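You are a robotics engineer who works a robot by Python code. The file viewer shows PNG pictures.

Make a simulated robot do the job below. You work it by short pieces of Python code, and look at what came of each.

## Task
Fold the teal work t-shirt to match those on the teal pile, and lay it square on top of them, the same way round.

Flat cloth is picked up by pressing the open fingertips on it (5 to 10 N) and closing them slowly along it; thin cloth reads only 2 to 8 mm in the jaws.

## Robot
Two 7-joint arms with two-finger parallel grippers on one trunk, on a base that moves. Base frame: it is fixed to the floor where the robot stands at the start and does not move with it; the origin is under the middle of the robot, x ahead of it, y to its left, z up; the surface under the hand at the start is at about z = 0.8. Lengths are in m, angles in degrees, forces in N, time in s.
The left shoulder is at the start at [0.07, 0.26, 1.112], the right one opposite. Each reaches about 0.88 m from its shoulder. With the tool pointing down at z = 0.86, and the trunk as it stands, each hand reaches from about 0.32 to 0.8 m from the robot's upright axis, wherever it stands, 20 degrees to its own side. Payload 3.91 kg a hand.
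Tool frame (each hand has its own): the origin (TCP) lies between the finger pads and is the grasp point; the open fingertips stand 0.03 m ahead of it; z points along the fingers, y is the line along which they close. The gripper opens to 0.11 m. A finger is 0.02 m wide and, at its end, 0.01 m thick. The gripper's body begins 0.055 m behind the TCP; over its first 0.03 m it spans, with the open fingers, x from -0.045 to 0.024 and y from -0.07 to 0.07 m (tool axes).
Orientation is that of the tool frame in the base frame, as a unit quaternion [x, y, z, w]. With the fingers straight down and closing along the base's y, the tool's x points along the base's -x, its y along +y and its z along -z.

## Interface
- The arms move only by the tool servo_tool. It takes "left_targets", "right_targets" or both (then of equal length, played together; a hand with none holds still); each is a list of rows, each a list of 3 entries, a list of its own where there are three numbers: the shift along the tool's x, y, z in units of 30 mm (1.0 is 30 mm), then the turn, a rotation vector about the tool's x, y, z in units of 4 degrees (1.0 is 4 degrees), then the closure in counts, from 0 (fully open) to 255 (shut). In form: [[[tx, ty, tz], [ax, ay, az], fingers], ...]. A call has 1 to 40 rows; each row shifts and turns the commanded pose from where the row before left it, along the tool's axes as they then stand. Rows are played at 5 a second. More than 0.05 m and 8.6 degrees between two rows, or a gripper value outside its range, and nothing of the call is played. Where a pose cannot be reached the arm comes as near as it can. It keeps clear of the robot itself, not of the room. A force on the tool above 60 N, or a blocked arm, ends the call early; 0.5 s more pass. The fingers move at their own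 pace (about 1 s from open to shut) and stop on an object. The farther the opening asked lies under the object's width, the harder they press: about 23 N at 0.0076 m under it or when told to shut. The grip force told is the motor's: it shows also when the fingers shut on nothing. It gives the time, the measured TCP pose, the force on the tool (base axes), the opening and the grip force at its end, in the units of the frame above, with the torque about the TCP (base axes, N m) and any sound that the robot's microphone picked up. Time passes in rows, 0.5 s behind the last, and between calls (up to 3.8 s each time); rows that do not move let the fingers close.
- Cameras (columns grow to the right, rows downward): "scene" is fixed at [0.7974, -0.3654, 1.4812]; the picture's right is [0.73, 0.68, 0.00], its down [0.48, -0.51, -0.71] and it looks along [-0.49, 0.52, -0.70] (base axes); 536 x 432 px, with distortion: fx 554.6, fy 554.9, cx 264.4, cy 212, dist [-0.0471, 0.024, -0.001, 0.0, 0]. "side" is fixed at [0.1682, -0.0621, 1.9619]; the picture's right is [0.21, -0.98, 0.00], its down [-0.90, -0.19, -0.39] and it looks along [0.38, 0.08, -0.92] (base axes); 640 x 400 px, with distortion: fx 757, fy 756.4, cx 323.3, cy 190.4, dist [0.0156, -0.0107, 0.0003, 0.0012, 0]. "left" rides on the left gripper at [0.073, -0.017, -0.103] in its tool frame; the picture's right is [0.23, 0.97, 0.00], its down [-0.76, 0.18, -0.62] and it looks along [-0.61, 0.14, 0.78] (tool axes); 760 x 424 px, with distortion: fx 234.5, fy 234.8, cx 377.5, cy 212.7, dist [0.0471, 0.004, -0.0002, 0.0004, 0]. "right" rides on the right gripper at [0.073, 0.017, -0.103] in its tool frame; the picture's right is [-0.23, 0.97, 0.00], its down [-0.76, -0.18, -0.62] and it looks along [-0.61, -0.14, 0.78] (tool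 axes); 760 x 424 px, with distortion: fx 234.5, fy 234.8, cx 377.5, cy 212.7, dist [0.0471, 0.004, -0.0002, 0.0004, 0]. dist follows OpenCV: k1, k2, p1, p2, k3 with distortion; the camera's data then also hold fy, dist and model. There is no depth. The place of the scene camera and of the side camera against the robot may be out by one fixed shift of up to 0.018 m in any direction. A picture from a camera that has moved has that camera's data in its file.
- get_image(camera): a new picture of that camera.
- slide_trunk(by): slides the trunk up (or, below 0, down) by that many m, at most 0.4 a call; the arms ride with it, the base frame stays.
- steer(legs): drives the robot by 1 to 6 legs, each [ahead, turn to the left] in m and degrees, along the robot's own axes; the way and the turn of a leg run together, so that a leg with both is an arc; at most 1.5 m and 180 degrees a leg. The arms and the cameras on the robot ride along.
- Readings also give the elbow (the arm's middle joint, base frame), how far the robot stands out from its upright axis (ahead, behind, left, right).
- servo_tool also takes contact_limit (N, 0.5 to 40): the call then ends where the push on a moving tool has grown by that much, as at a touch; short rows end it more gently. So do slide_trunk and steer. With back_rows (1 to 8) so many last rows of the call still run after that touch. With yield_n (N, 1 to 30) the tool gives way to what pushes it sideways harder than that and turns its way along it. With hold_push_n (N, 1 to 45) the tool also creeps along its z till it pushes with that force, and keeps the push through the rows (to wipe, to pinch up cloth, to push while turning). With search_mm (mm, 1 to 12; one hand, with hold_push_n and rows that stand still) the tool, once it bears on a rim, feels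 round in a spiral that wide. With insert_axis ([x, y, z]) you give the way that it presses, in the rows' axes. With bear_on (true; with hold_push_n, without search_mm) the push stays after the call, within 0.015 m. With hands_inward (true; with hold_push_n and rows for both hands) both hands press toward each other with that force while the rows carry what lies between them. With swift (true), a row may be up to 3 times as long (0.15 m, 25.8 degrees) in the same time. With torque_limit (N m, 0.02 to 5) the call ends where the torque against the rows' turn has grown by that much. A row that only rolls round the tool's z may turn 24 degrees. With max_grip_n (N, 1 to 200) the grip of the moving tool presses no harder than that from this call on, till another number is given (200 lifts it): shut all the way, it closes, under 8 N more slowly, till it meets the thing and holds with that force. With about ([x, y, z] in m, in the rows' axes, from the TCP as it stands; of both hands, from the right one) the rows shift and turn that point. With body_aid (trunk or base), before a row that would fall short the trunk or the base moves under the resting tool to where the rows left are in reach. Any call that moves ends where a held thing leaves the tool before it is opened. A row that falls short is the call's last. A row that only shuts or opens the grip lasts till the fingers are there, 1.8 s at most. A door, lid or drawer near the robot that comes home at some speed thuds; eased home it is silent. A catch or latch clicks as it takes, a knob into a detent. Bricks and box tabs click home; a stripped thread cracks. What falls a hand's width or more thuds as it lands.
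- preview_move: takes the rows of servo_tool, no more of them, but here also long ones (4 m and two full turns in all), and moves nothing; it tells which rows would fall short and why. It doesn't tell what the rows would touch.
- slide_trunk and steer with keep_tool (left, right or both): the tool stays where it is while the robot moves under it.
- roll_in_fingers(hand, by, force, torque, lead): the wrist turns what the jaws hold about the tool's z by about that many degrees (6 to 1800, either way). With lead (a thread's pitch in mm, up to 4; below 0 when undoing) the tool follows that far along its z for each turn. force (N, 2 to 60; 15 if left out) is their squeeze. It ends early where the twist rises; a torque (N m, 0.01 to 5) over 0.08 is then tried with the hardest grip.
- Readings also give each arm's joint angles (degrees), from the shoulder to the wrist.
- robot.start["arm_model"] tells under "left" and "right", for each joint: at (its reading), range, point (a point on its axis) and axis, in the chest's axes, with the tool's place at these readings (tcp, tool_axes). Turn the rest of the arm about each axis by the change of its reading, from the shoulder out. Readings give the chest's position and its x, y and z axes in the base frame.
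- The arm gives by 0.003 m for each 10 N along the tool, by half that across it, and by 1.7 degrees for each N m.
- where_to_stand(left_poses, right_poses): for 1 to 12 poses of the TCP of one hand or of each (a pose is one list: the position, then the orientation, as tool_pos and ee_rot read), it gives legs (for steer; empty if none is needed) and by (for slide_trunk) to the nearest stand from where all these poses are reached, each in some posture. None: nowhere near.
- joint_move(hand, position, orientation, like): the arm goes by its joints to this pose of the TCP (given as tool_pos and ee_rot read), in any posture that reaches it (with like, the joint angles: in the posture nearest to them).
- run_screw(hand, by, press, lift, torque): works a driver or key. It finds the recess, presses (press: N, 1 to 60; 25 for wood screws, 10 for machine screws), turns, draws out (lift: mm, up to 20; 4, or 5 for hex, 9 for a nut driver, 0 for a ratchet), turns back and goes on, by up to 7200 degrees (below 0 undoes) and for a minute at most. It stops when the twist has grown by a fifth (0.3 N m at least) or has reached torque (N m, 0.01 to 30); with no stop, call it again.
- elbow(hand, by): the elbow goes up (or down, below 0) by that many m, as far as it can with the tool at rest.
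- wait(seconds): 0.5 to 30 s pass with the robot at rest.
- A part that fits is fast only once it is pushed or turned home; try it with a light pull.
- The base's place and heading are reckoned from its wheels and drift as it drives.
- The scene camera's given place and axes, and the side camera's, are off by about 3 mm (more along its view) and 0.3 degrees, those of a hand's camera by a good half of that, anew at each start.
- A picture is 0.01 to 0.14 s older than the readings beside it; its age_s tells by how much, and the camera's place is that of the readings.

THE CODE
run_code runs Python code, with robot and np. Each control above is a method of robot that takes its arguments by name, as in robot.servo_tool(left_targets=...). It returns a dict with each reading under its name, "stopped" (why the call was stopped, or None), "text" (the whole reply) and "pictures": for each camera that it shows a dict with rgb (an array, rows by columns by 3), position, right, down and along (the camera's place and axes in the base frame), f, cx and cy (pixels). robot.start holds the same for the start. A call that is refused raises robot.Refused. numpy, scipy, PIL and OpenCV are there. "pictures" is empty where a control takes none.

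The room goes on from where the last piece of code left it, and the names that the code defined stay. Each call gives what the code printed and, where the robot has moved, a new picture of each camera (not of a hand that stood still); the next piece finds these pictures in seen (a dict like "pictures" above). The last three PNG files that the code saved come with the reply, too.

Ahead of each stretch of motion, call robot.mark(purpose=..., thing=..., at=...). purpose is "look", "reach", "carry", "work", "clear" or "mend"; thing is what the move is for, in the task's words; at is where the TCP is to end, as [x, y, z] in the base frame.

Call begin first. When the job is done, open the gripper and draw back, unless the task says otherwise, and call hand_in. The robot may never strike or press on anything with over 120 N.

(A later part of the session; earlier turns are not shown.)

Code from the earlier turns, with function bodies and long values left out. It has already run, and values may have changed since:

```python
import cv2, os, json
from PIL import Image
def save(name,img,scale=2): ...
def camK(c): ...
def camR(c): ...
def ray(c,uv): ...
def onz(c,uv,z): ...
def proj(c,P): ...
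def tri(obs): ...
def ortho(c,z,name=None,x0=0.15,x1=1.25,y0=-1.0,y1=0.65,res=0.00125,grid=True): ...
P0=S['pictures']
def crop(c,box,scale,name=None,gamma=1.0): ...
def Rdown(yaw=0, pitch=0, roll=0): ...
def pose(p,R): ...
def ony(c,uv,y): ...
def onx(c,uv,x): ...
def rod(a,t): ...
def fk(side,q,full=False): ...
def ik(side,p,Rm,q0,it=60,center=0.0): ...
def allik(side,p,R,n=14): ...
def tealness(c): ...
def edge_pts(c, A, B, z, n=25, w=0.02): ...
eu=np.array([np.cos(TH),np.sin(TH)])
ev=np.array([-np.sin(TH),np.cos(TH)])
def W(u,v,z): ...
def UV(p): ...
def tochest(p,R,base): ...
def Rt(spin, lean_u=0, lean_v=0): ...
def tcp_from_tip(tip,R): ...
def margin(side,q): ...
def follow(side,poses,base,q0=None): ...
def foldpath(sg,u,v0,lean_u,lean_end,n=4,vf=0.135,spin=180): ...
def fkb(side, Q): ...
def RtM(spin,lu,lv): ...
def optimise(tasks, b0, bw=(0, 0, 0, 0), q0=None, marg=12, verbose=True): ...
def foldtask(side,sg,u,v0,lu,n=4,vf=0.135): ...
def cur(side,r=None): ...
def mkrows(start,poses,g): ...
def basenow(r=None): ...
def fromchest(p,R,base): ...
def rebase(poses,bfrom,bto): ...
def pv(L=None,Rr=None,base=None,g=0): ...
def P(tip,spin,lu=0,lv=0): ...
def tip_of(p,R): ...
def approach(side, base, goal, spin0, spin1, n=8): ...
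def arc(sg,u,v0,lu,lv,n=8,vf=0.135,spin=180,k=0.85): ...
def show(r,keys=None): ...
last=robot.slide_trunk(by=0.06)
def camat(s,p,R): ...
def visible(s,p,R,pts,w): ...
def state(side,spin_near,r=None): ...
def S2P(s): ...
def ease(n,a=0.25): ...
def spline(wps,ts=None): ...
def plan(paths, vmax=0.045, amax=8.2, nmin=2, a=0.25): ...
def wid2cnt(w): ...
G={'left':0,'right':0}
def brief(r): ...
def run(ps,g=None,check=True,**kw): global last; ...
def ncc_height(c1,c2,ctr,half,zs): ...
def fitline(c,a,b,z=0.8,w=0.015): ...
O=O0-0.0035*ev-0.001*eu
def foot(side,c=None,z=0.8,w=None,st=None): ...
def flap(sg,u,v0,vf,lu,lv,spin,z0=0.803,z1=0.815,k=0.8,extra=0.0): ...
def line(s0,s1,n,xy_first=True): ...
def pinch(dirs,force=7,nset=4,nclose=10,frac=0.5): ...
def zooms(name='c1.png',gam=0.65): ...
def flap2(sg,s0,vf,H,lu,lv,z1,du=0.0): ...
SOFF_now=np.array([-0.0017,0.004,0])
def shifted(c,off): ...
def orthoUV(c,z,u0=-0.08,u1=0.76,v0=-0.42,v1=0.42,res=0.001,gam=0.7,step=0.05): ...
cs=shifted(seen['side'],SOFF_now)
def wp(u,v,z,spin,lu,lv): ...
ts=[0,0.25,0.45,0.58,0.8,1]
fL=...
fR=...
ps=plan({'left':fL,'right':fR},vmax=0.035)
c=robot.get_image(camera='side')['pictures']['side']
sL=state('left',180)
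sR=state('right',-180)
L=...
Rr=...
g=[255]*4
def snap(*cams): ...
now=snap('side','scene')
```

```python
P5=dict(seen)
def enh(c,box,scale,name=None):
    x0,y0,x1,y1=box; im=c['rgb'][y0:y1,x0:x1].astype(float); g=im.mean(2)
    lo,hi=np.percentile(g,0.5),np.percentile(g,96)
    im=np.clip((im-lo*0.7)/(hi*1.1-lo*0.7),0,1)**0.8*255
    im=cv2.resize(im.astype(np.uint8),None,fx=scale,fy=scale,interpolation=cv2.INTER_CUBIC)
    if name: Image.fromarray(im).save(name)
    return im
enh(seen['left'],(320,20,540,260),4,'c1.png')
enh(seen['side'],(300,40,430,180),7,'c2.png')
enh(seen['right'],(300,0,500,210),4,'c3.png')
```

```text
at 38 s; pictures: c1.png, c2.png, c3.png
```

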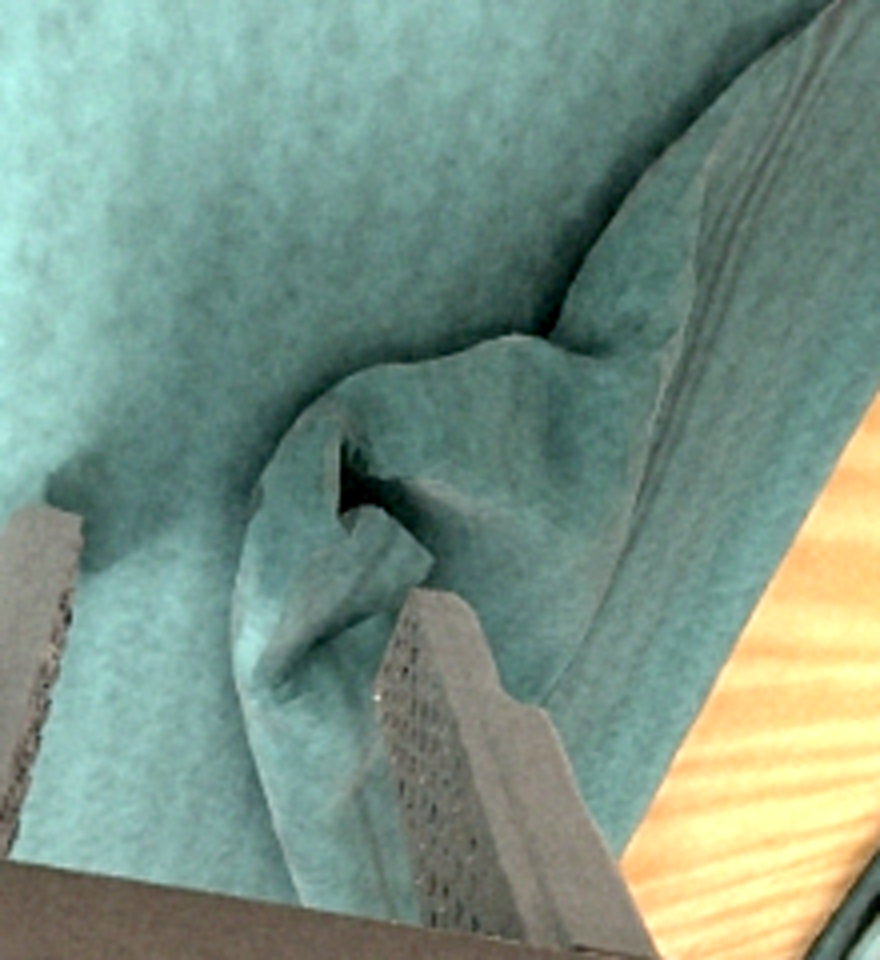

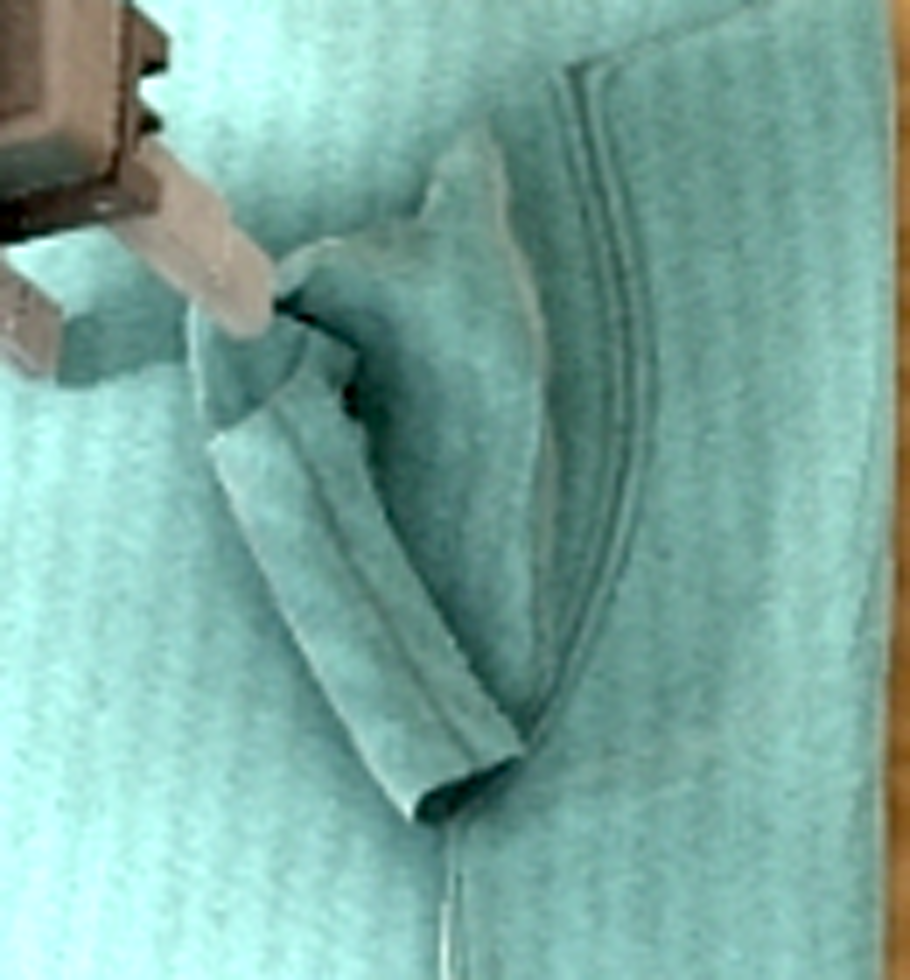

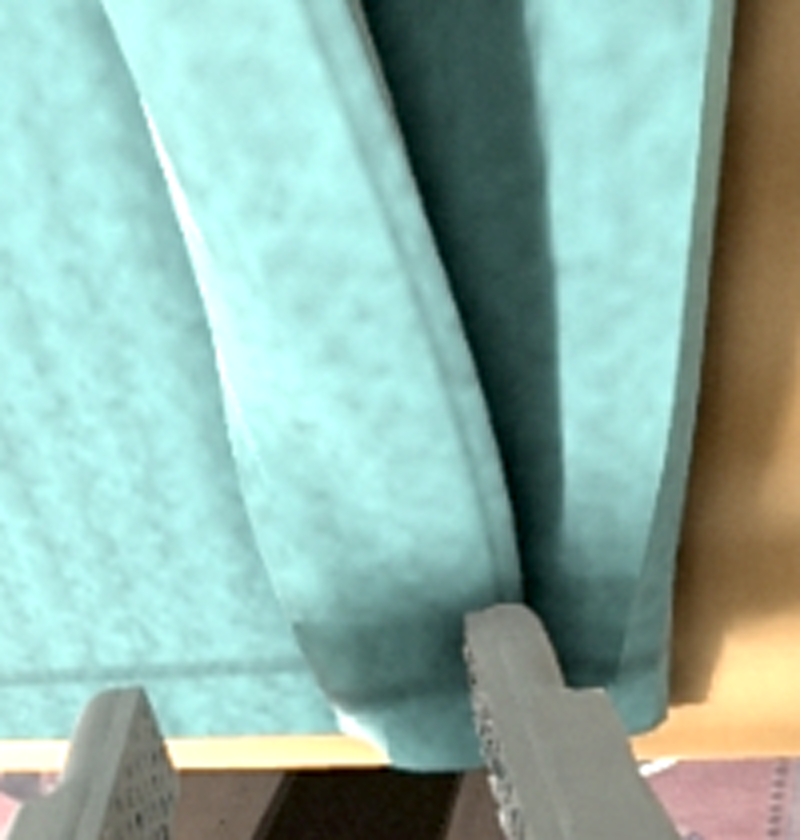

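```python
def lowest(s,w):
    p,R=S2P(s); return min((p+R.apply([x,y,0.03]))[2] for x in (-.01,.01) for y in (-w/2-.01,w/2+.01))
def atlow(s,w,z): s=np.array(s,float); s[2]+=z-lowest(s,w); return s
sL=state('left',180); sR=state('right',-180)
for lv in (8,0,-8,-15):
    lu=-lv*0.45
    a=atlow(wp(0.499,-0.028,0.81,114,lu,lv),0.055,0.811); b=atlow(wp(0.475,0.10,0.81,114,lu,lv),0.055,0.810)
    up=a.copy(); up[2]=0.845; up[3]=122
    f=spline([sL,wp(0.52,0.025,0.85,155,3,-18),up,a])
    p1=plan({'left':f})['left']
    print(lv,len(p1),pv(p1+line(a,b,4,False),None)[:250])
for lv in (20,26):
    a=atlow(wp(0.022,-0.078,0.81,-180,0,18),0.05,0.811); b=atlow(wp(0.03,0.02,0.81,-180,0,lv+6),0.05,0.8095)
    print(lv,pv(None,[S2P(a)]+line(a,b,5,False))[:250])
```

```text
8 14 every row is in reach
0 13 every row is in reach
-8 12 every row is in reach
-15 11 every row is in reach
20 right hand would fall short: row 4, 5, 6 (row 4: the arm would meet the robot's body; short by 0.007 m and 1.0 degrees; the last pose is in reach with the trunk moved by -0.5 m; with body_aid the robot looks for a place from which the rows are in rea
26 every row is in reach
at 38 s; pictures: scene, side
```

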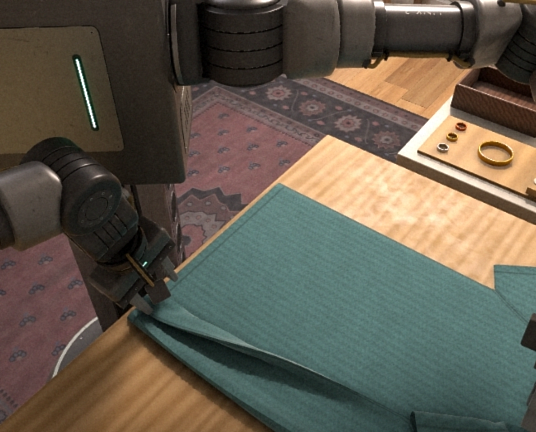

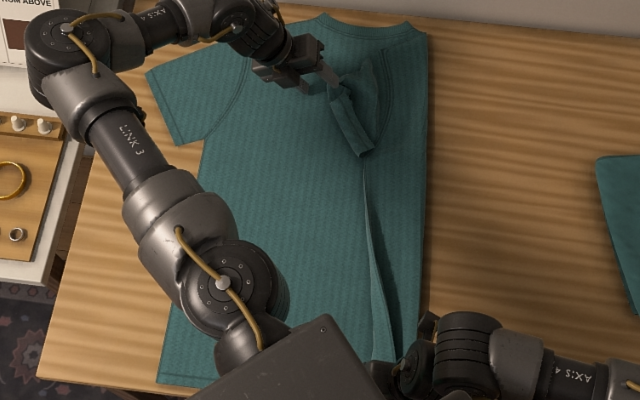

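```python
aL=atlow(wp(0.499,-0.028,0.81,114,-2,5),0.055,0.812); up=aL.copy(); up[2]=0.845; up[3]=122
fL=spline([sL,wp(0.52,0.025,0.85,155,3,-18),up,aL])
aR=atlow(wp(0.022,-0.079,0.81,-180,0,19),0.05,0.811); mR=atlow(wp(0.026,-0.04,0.81,-180,0,26),0.05,0.8095); bR=atlow(wp(0.03,0.008,0.81,-180,0,31),0.05,0.8095)
fR=spline([sR,aR,mR,bR],[0,0.18,0.55,1])
ps=plan({'left':fL,'right':fR}); n=len(ps['left'])
robot.mark(purpose='work',thing='teal work t-shirt, smooth the right flap',at=list(ps['left'][-1][0]))
run(ps,{'left':wid2cnt(0.055)})
now=snap('side','scene','left')
Image.fromarray(orthoUV(shifted(now['side'],SOFF_now),0.803,res=0.0008)).save('c1.png')
crop(now['scene'],(100,250,460,432),4,'c2.png',0.7)
```

```text
t 40.9 stopped: None
  left tip [ 0.807 -0.001  0.813] uv [ 0.499 -0.028] F [0.2, 0.0, 0.3] w 0.0551 gf 0.0 q [101.8, 63.5, -124.1, 93.7, -71.7, 5.0, -75.8]
  right tip [ 0.337 -0.007  0.829] uv [0.03  0.008] F [0.1, -0.6, 0.5] w 0.0499 gf 0.0 q [74.9, -22.9, -100.4, 111.5, -59.6, -9.6, -12.1]
  > left joints allow a turn about the tool's z of: [100.0, -250.0]
  > right joints allow a turn about the tool's z of: [180.0, -80.0]
  base [  0.12   -0.05  -46.179   0.06 ]
at 41 s; pictures: scene, right, left, side, c1.png, c2.png
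```

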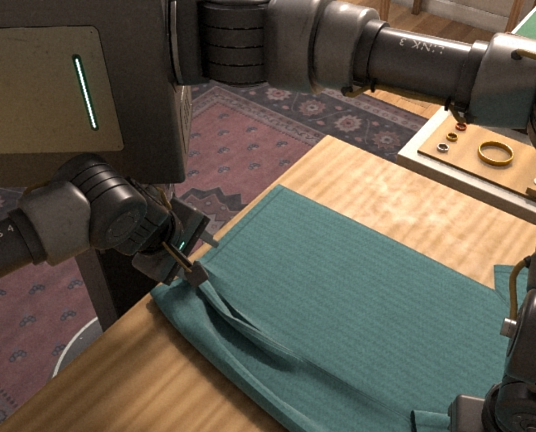

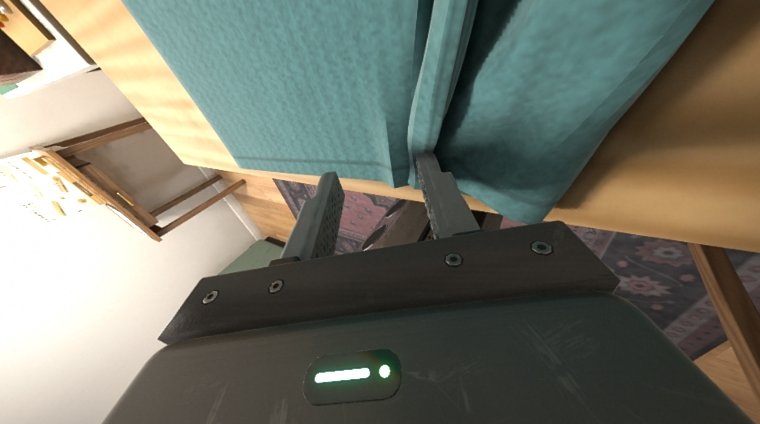

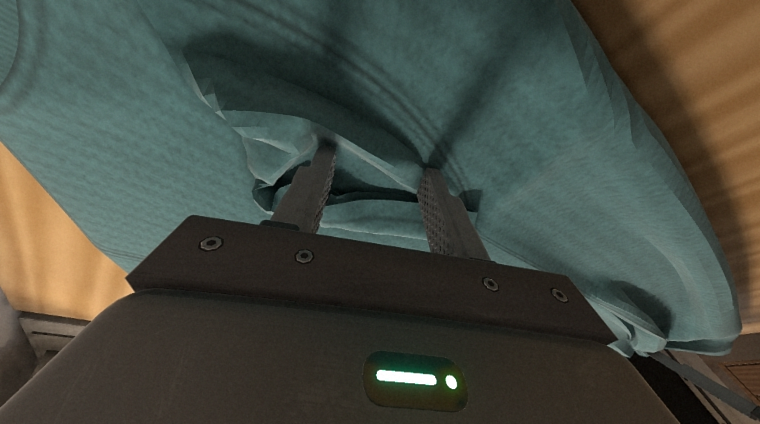

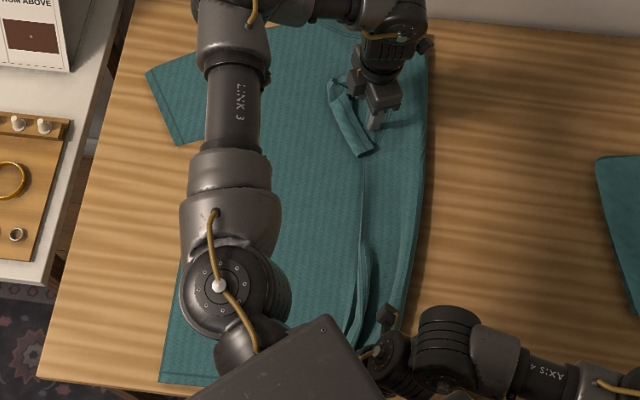

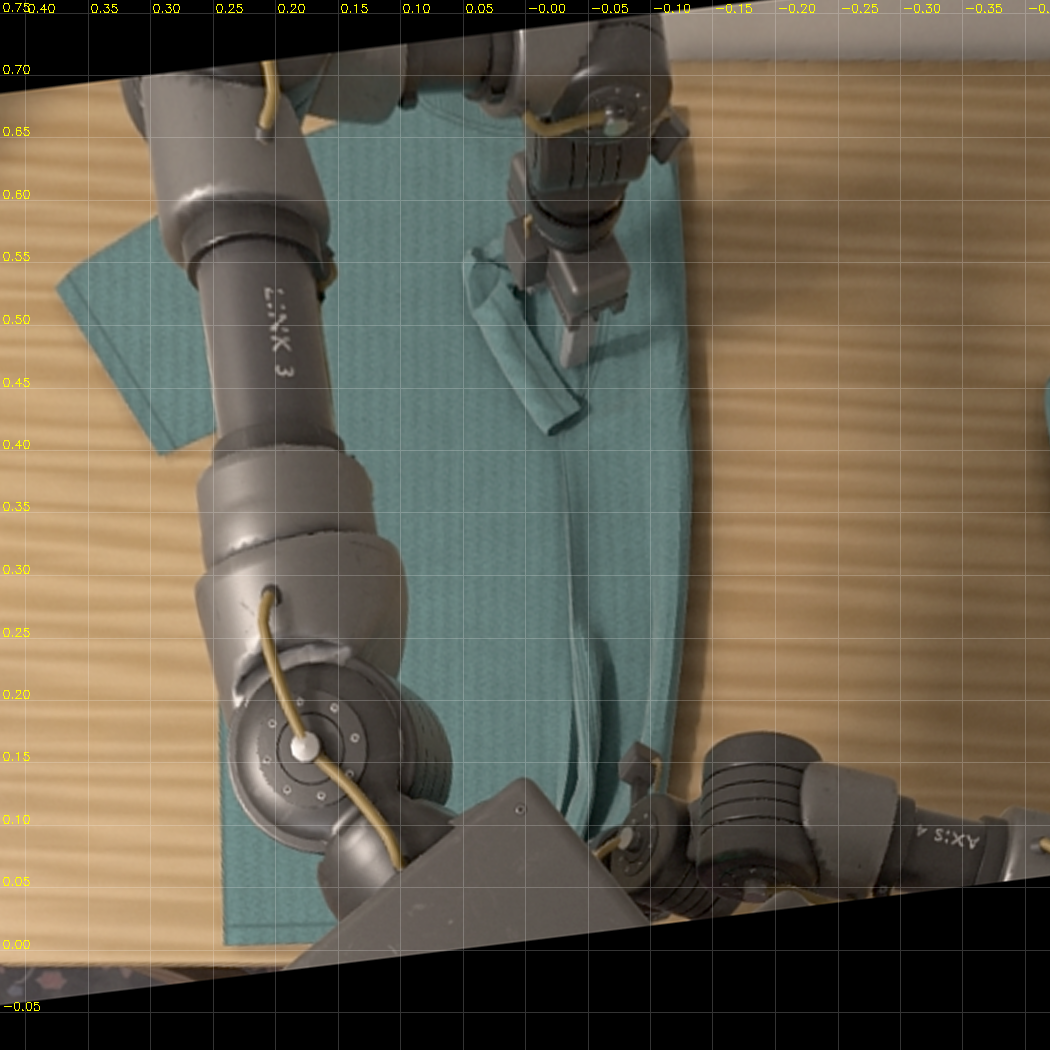

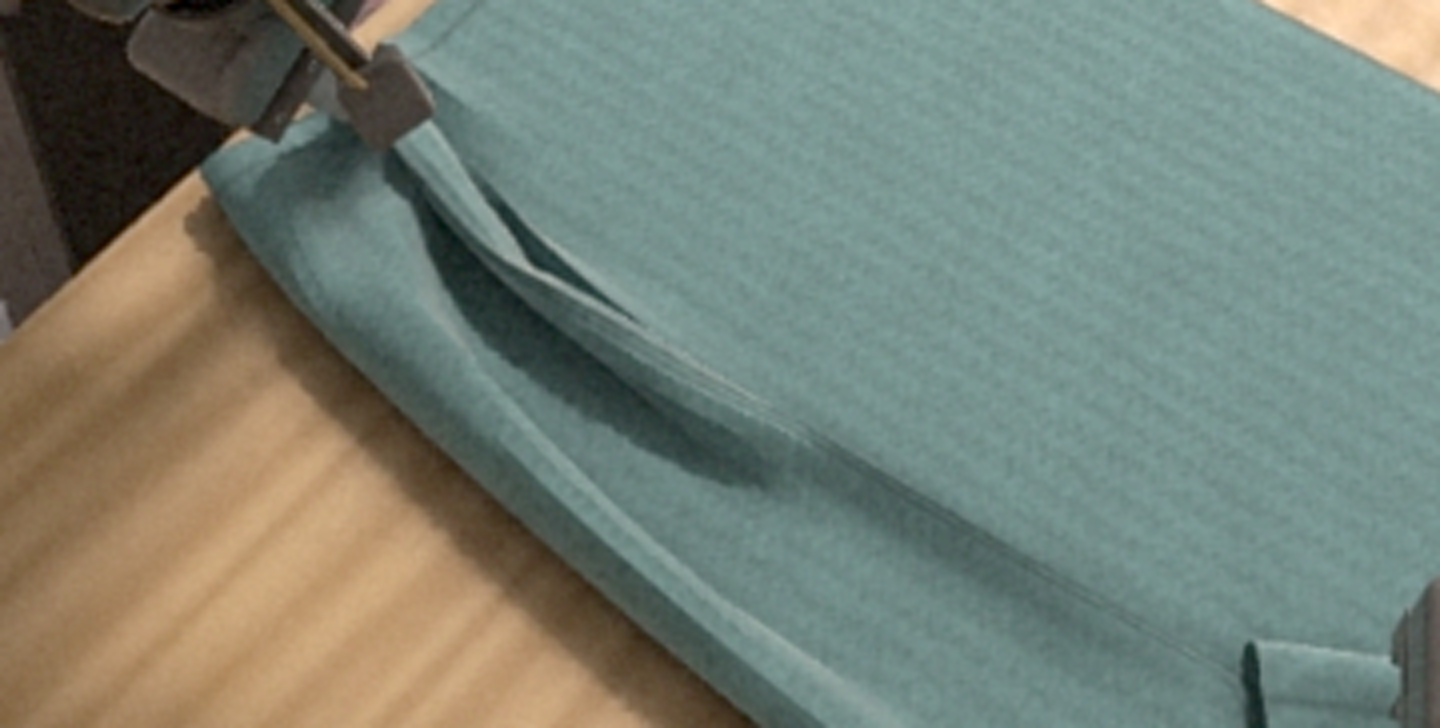

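```python
P6=dict(seen)
enh(seen['right'],(330,0,620,250),4,'c1.png')
enh(seen['left'],(520,200,760,400),5,'c2.png')
enh(seen['left'],(160,20,560,260),3,'c3.png')
SC=None
cs0=P0['scene']; print('scene hemL,hemR at start',UV(onz(cs0,(282,183),0.802)),UV(onz(cs0,(68,374),0.802)))
SCOFF=np.r_[W(0,0.2485,0)[:2]+W(0,-0.2485,0)[:2]-onz(cs0,(282,183),0.802)[:2]-onz(cs0,(68,374),0.802)[:2],0]/2; print(SCOFF)
sc=shifted(seen['scene'],SCOFF)
P,res=None,None
def P(tip,spin,lu=0,lv=0):
    R=Rt(spin,lu,lv); return (tcp_from_tip(tip,R),R)
X,res=tri([(sc,(150.5,292)),(seen['right'],(541,223))]); print('fold corner',UV(X),X[2],res)
print('body pleat end',UV(onz(seen['right'],(394,187),0.81)),'hemL',UV(onz(seen['right'],(239,167),0.802)),UV(onz(sc,(282,184),0.802)))
```

```text
scene hemL,hemR at start [0.01  0.235] [ 0.015 -0.256]
[-0.013  0.009  0.   ]
fold corner [-0.006 -0.082] 0.8096693098830198 [array([-0., -0.]), array([ 0. , -0.1])]
body pleat end [0.007 0.01 ] hemL [0.   0.25] [-0.001  0.244]
at 41 s; pictures: c1.png, c2.png, c3.png
```

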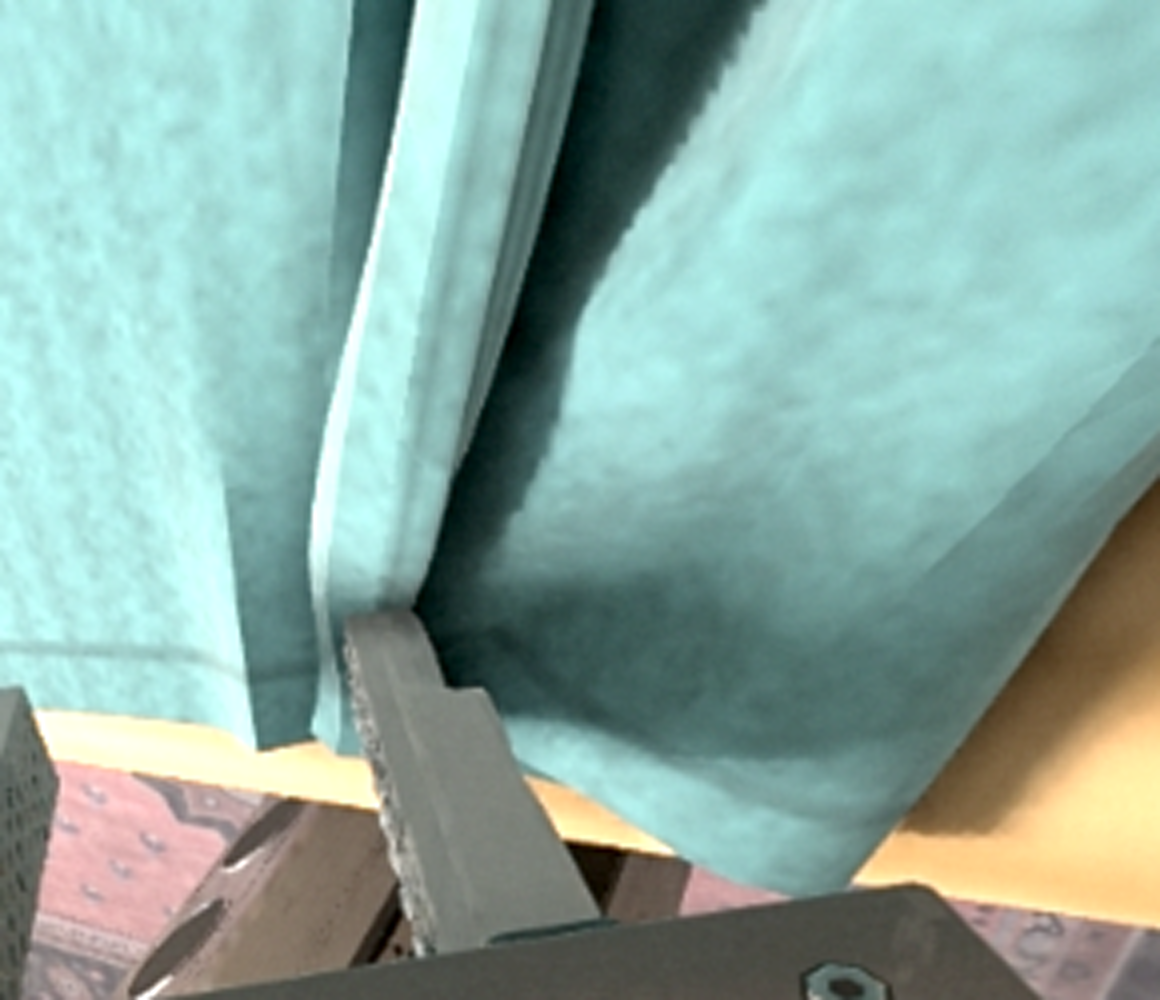

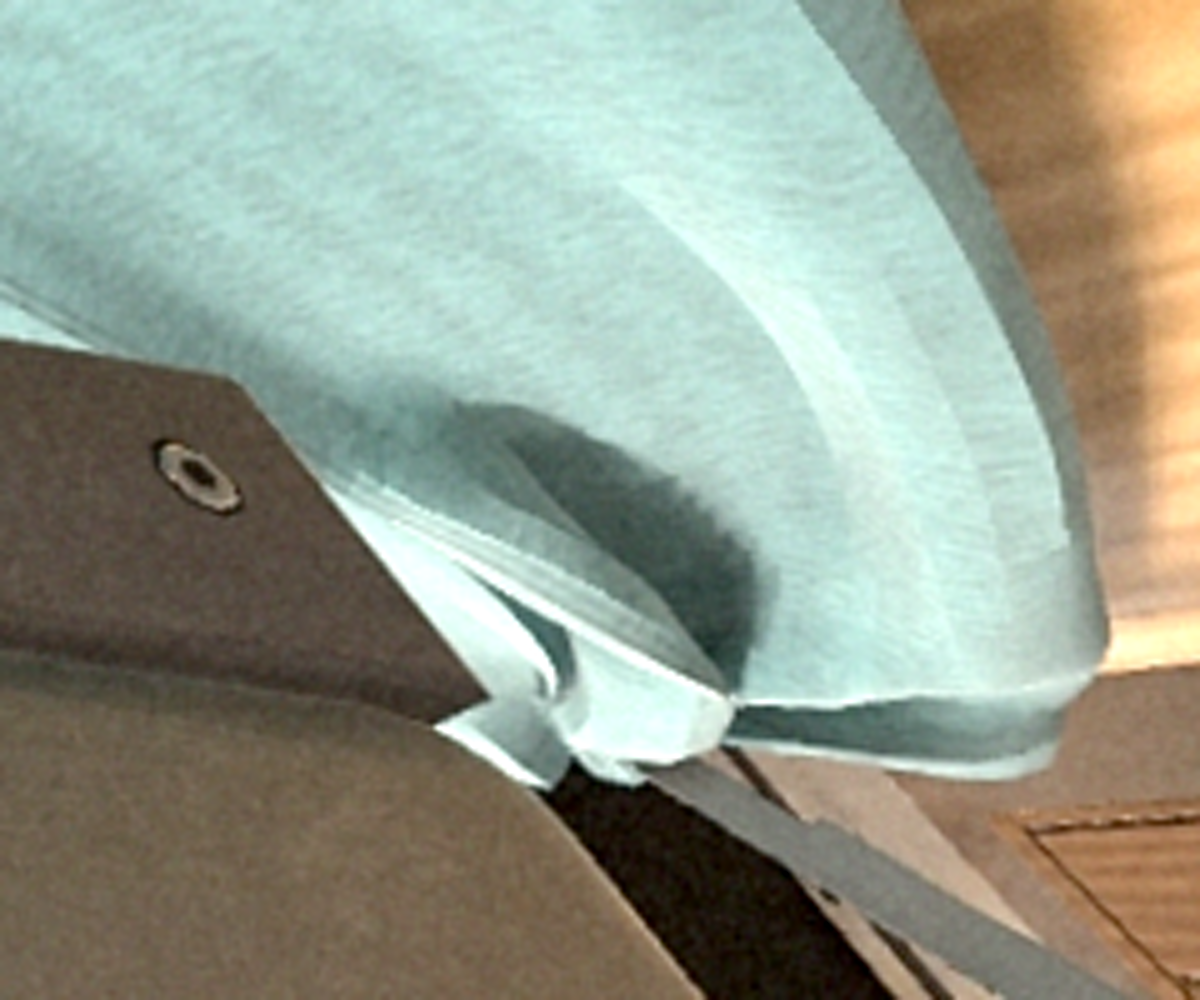

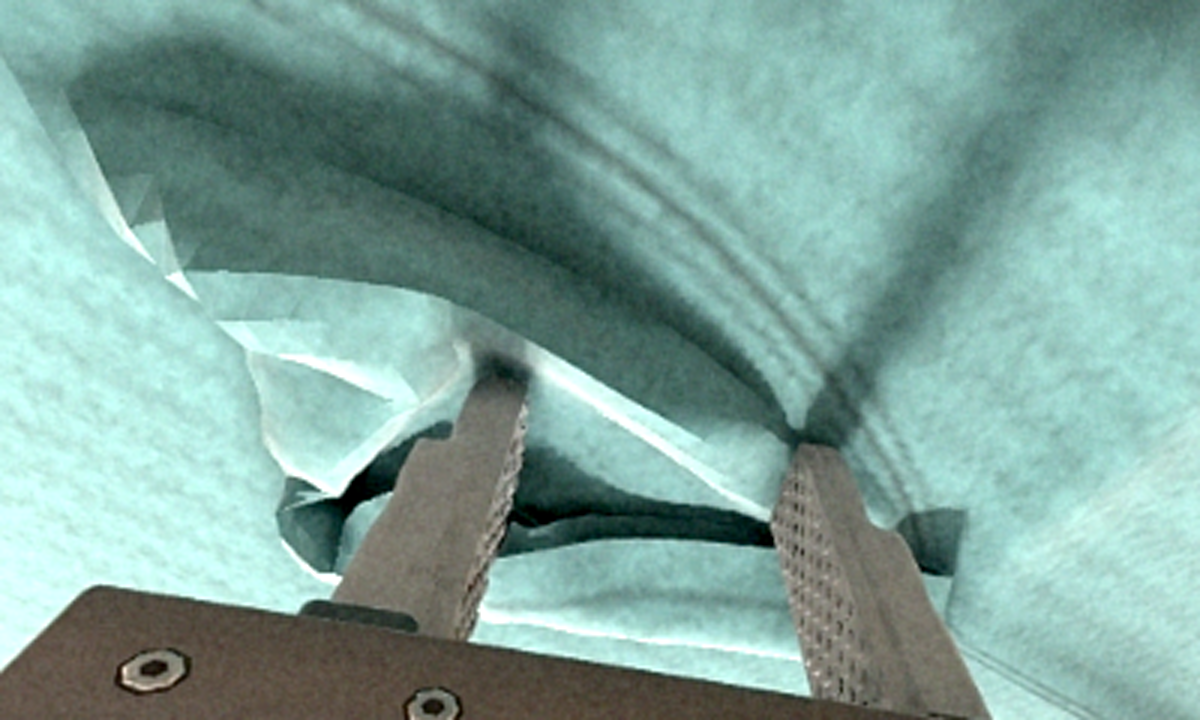

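```python
sL=state('left',114); sR=state('right',-180)
bL=atlow(wp(0.487,0.03,0.81,114,-2,5),0.055,0.8125)
mR=atlow(wp(0.026,-0.045,0.81,-180,0,25),0.05,0.8093)
ps=plan({'left':spline([sL,bL]),'right':spline([sR,mR])},vmax=0.009)
robot.mark(purpose='mend',thing='teal work t-shirt, right fold at the hem and sleeve',at=list(ps['right'][-1][0]))
run(ps)
def look2(res=0.0008):
    global now
    now=snap('side','scene')
    Image.fromarray(orthoUV(shifted(now['side'],SOFF_now),0.803,res=res)).save('c1.png')
    crop(now['scene'],(100,230,460,432),4,'c2.png',0.7)
look2()
```

```text
t 43.0 stopped: None
  left tip [0.79  0.056 0.813] uv [0.487 0.03 ] F [0.0, -0.1, 0.1] w 0.0551 gf 0.0 q [103.9, 72.8, -124.2, 100.2, -74.1, 1.3, -78.6]
  right tip [ 0.338 -0.059  0.823] uv [ 0.026 -0.045] F [0.1, -0.3, 0.2] w 0.0499 gf 0.1 q [78.7, -19.5, -100.6, 115.0, -63.1, -9.0, -10.7]
  > left joints allow a turn about the tool's z of: [90.0, -250.0]
  > right joints allow a turn about the tool's z of: [180.0, -90.0]
  base [  0.12   -0.05  -46.179   0.06 ]
at 43 s; pictures: scene, right, left, side, c1.png, c2.png
```

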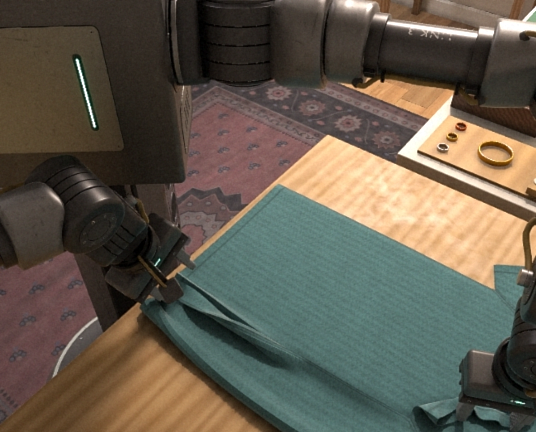

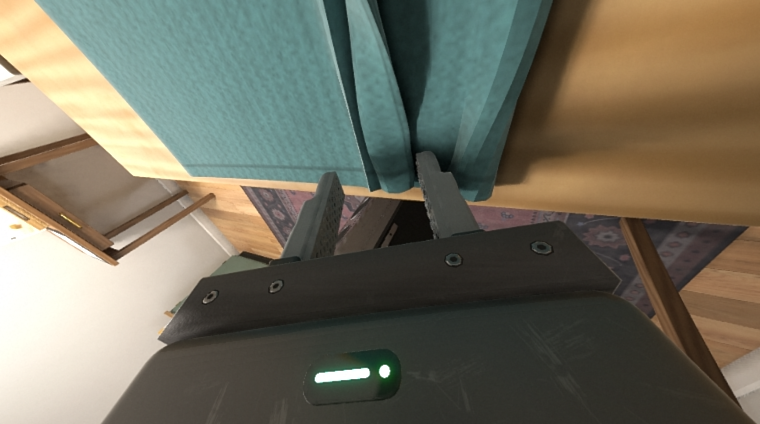

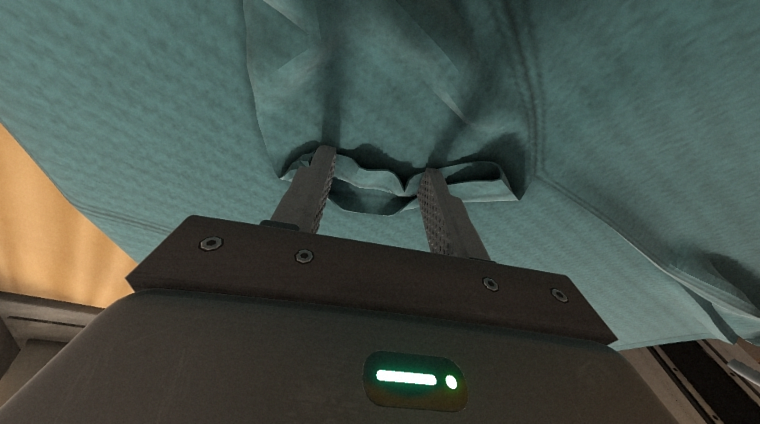

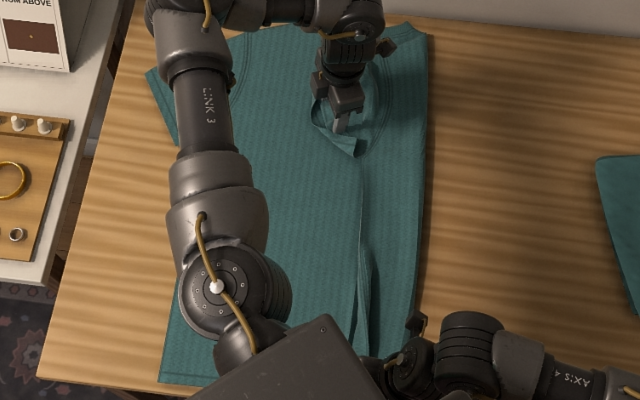

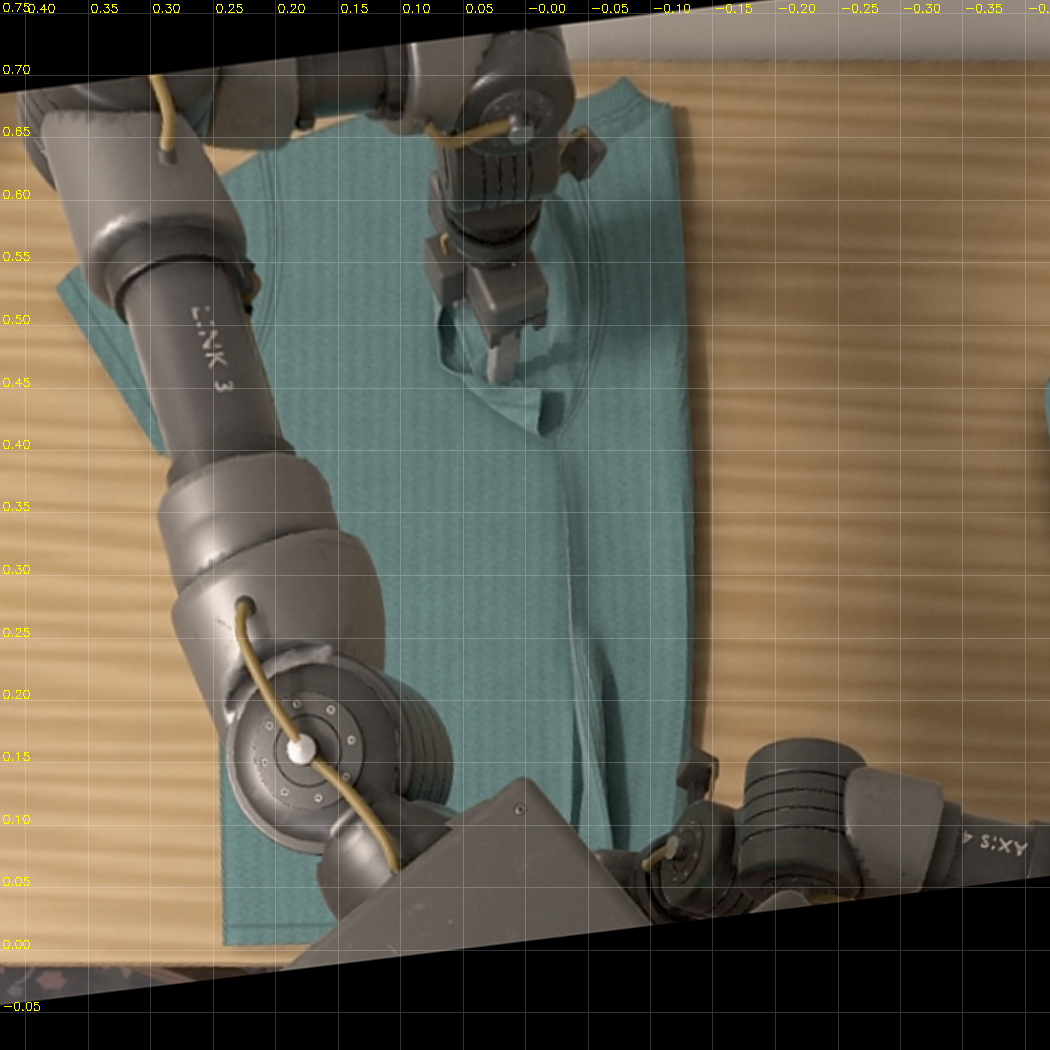

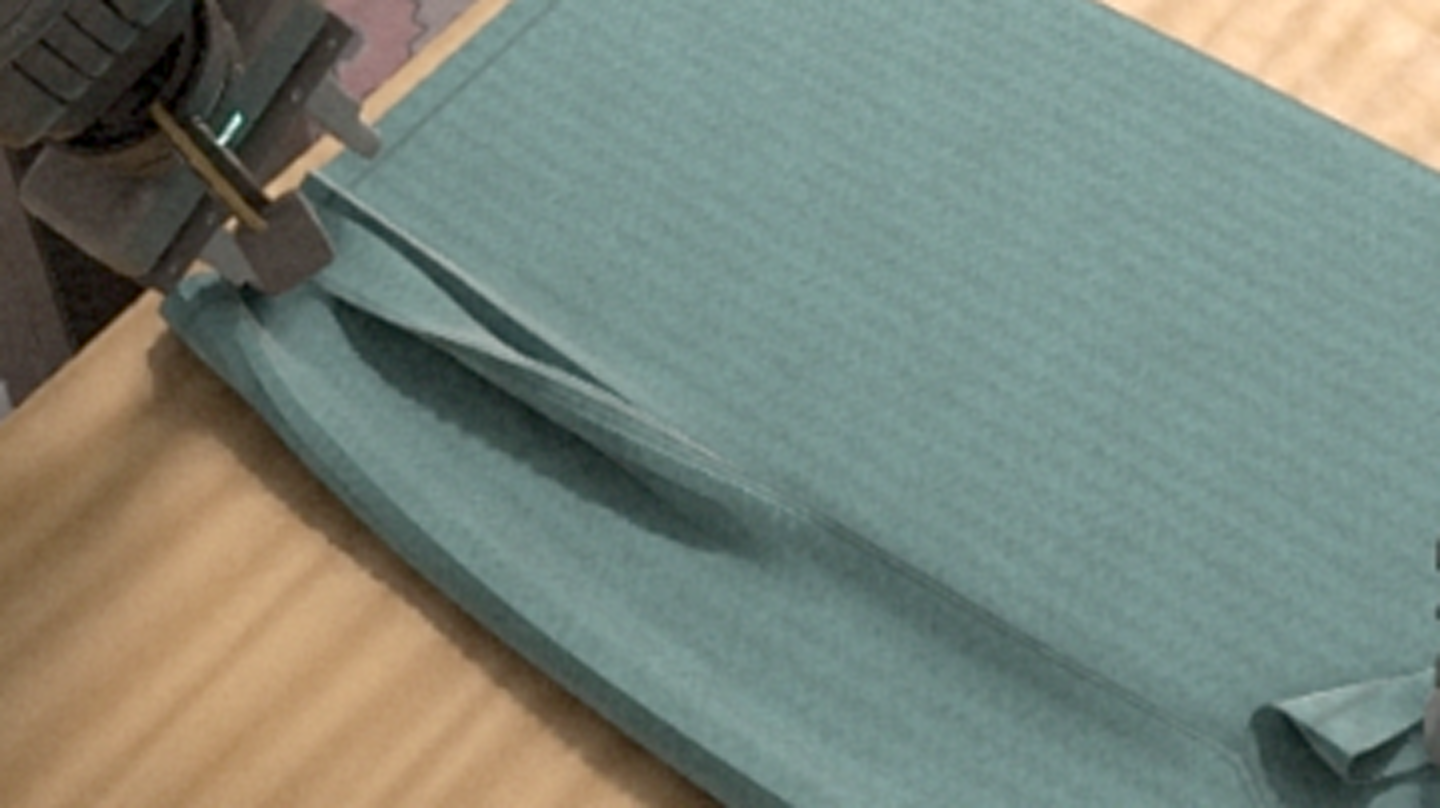

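```python
print('fold corner',tri([(shifted(seen['scene'],SCOFF),(141,308)),(seen['right'],(489,200))]))
sL=state('left',114); sR=state('right',-180)
bL=atlow(wp(0.468,0.095,0.81,114,-2,5),0.055,0.8125)
mR=atlow(wp(0.024,-0.082,0.81,-180,0,19),0.05,0.8093)
ps=plan({'left':spline([sL,bL]),'right':spline([sR,mR])},vmax=0.010)
run(ps); look2()
```

```text
fold corner (array([ 0.317, -0.126,  0.806]), [array([-0.6, -1.3]), array([ 1.3, -3.2])])
t 45.4 stopped: None
  left tip [0.766 0.118 0.814] uv [0.468 0.095] F [0.0, -0.1, 0.0] w 0.0551 gf 0.0 q [106.0, 84.0, -123.0, 106.4, -78.5, -2.7, -82.9]
  right tip [ 0.339 -0.097  0.821] uv [ 0.024 -0.082] F [0.2, -0.1, -0.1] w 0.0499 gf 0.1 q [82.2, -18.6, -101.1, 116.6, -66.5, -8.2, -8.8]
  > left joints allow a turn about the tool's z of: [90.0, -250.0]
  > right joints allow a turn about the tool's z of: [180.0, -160.0]
  base [  0.12   -0.049 -46.179   0.06 ]
at 45 s; pictures: scene, right, left, side, c1.png, c2.png
```

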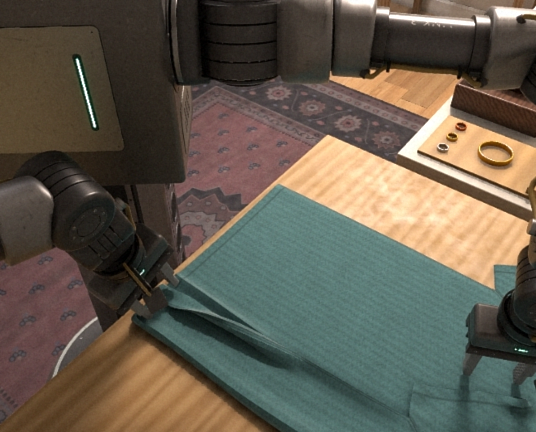

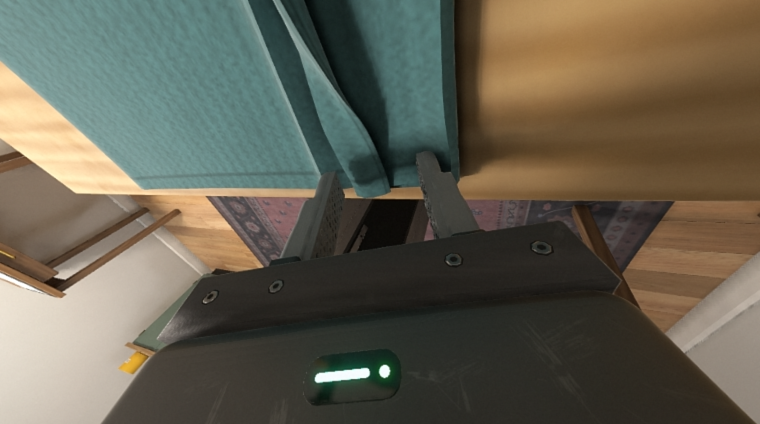

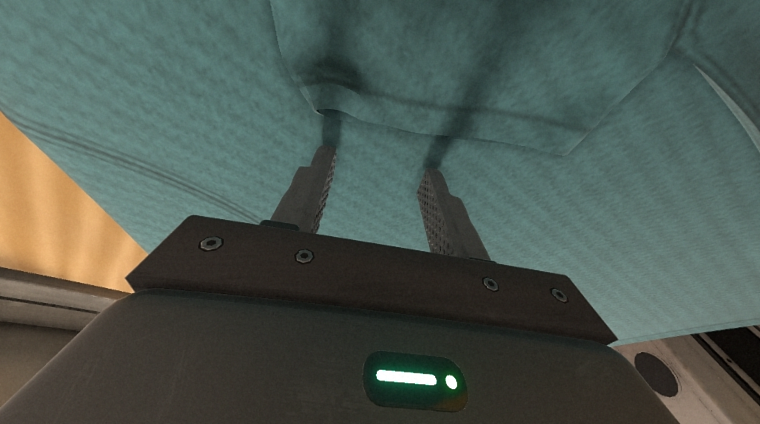

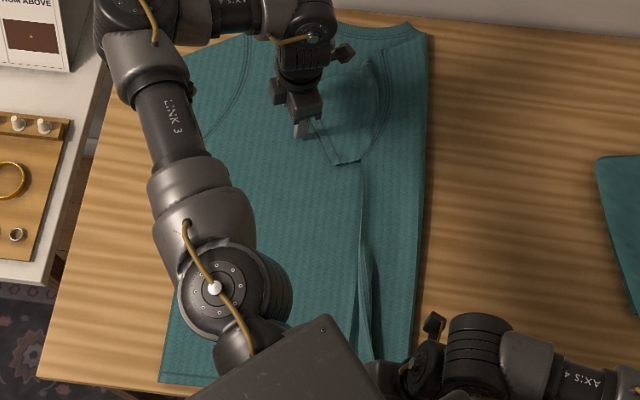

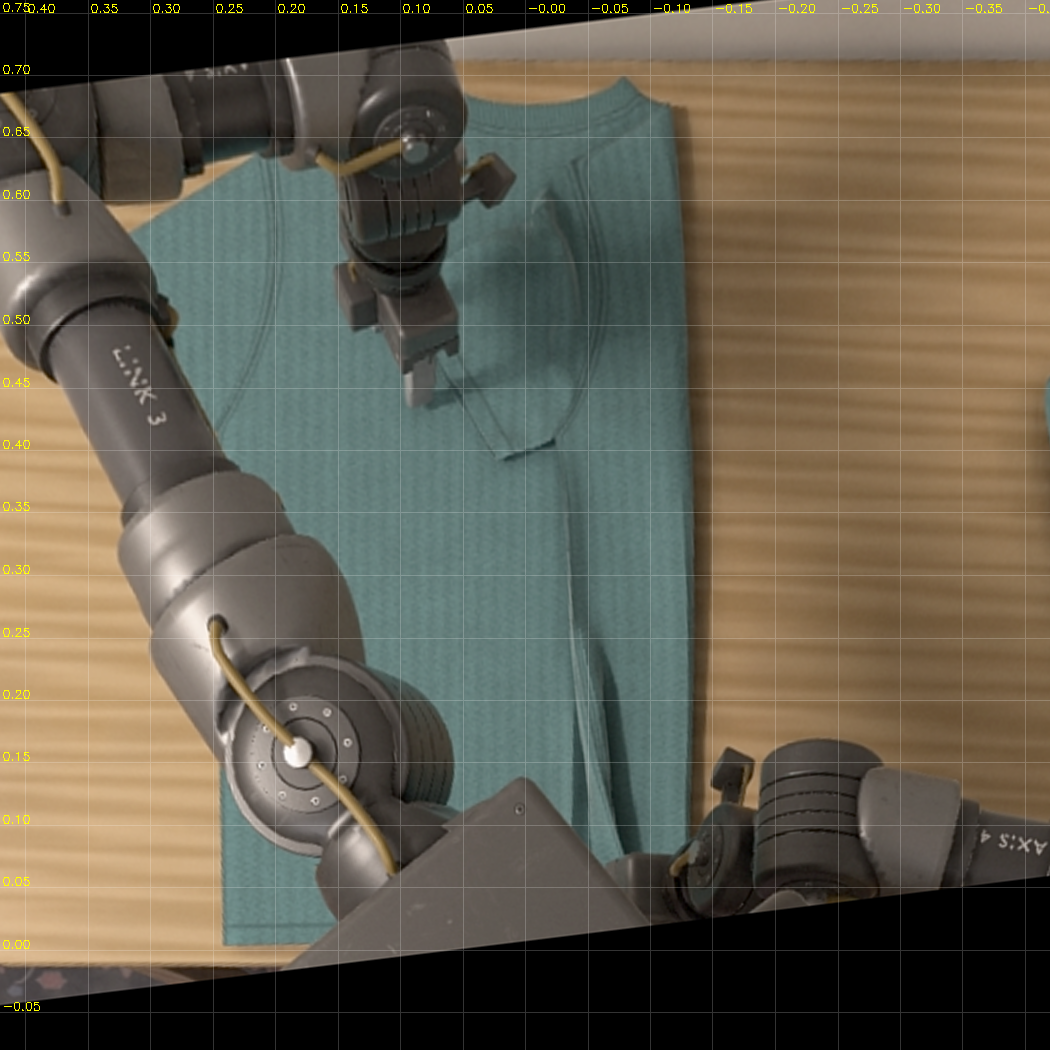

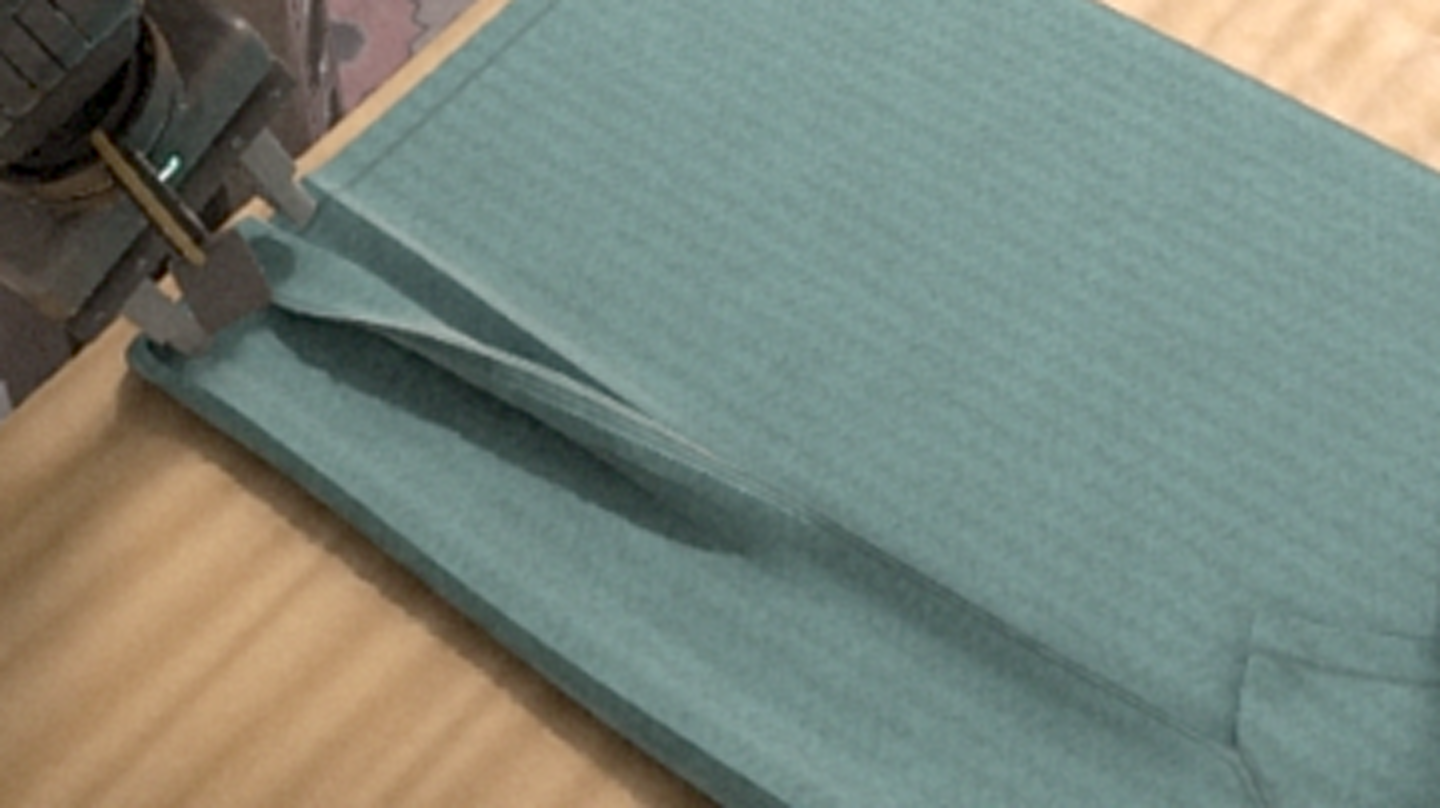

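```python
sc=shifted(seen['scene'],SCOFF)
def T(*obs):
    X,res=tri(obs); return np.r_[UV(X),X[2]],np.abs(res).max()
print('fold corner',T((sc,(132.5,320)),(seen['right'],(459,177))))
print('fold edge',[UV(onz(seen['right'],uv,0.808)) for uv in [(455,5),(456,80),(459,150)]])
print('cuff edge',[UV(onz(seen['right'],uv,0.822)) for uv in [(282,3),(335,85),(372,140),(389,190)]])
print('cuff corner',T((sc,(158,286)),(seen['right'],(389,191))))
enh(seen['right'],(240,0,500,220),5,'c1.png')
enh(seen['scene'],(110,250,330,400),6,'c2.png')
```

```text
fold corner (array([ 0.003, -0.129,  0.797]), np.float64(1.0))
fold edge [array([ 0.092, -0.129]), array([ 0.066, -0.129]), array([ 0.029, -0.131])]
cuff edge [array([ 0.11 , -0.059]), array([ 0.076, -0.072]), array([ 0.046, -0.085]), array([ 0.011, -0.088])]
cuff corner (array([ 0.036, -0.1  ,  0.864]), np.float64(12.6))
at 45 s; pictures: c1.png, c2.png
```

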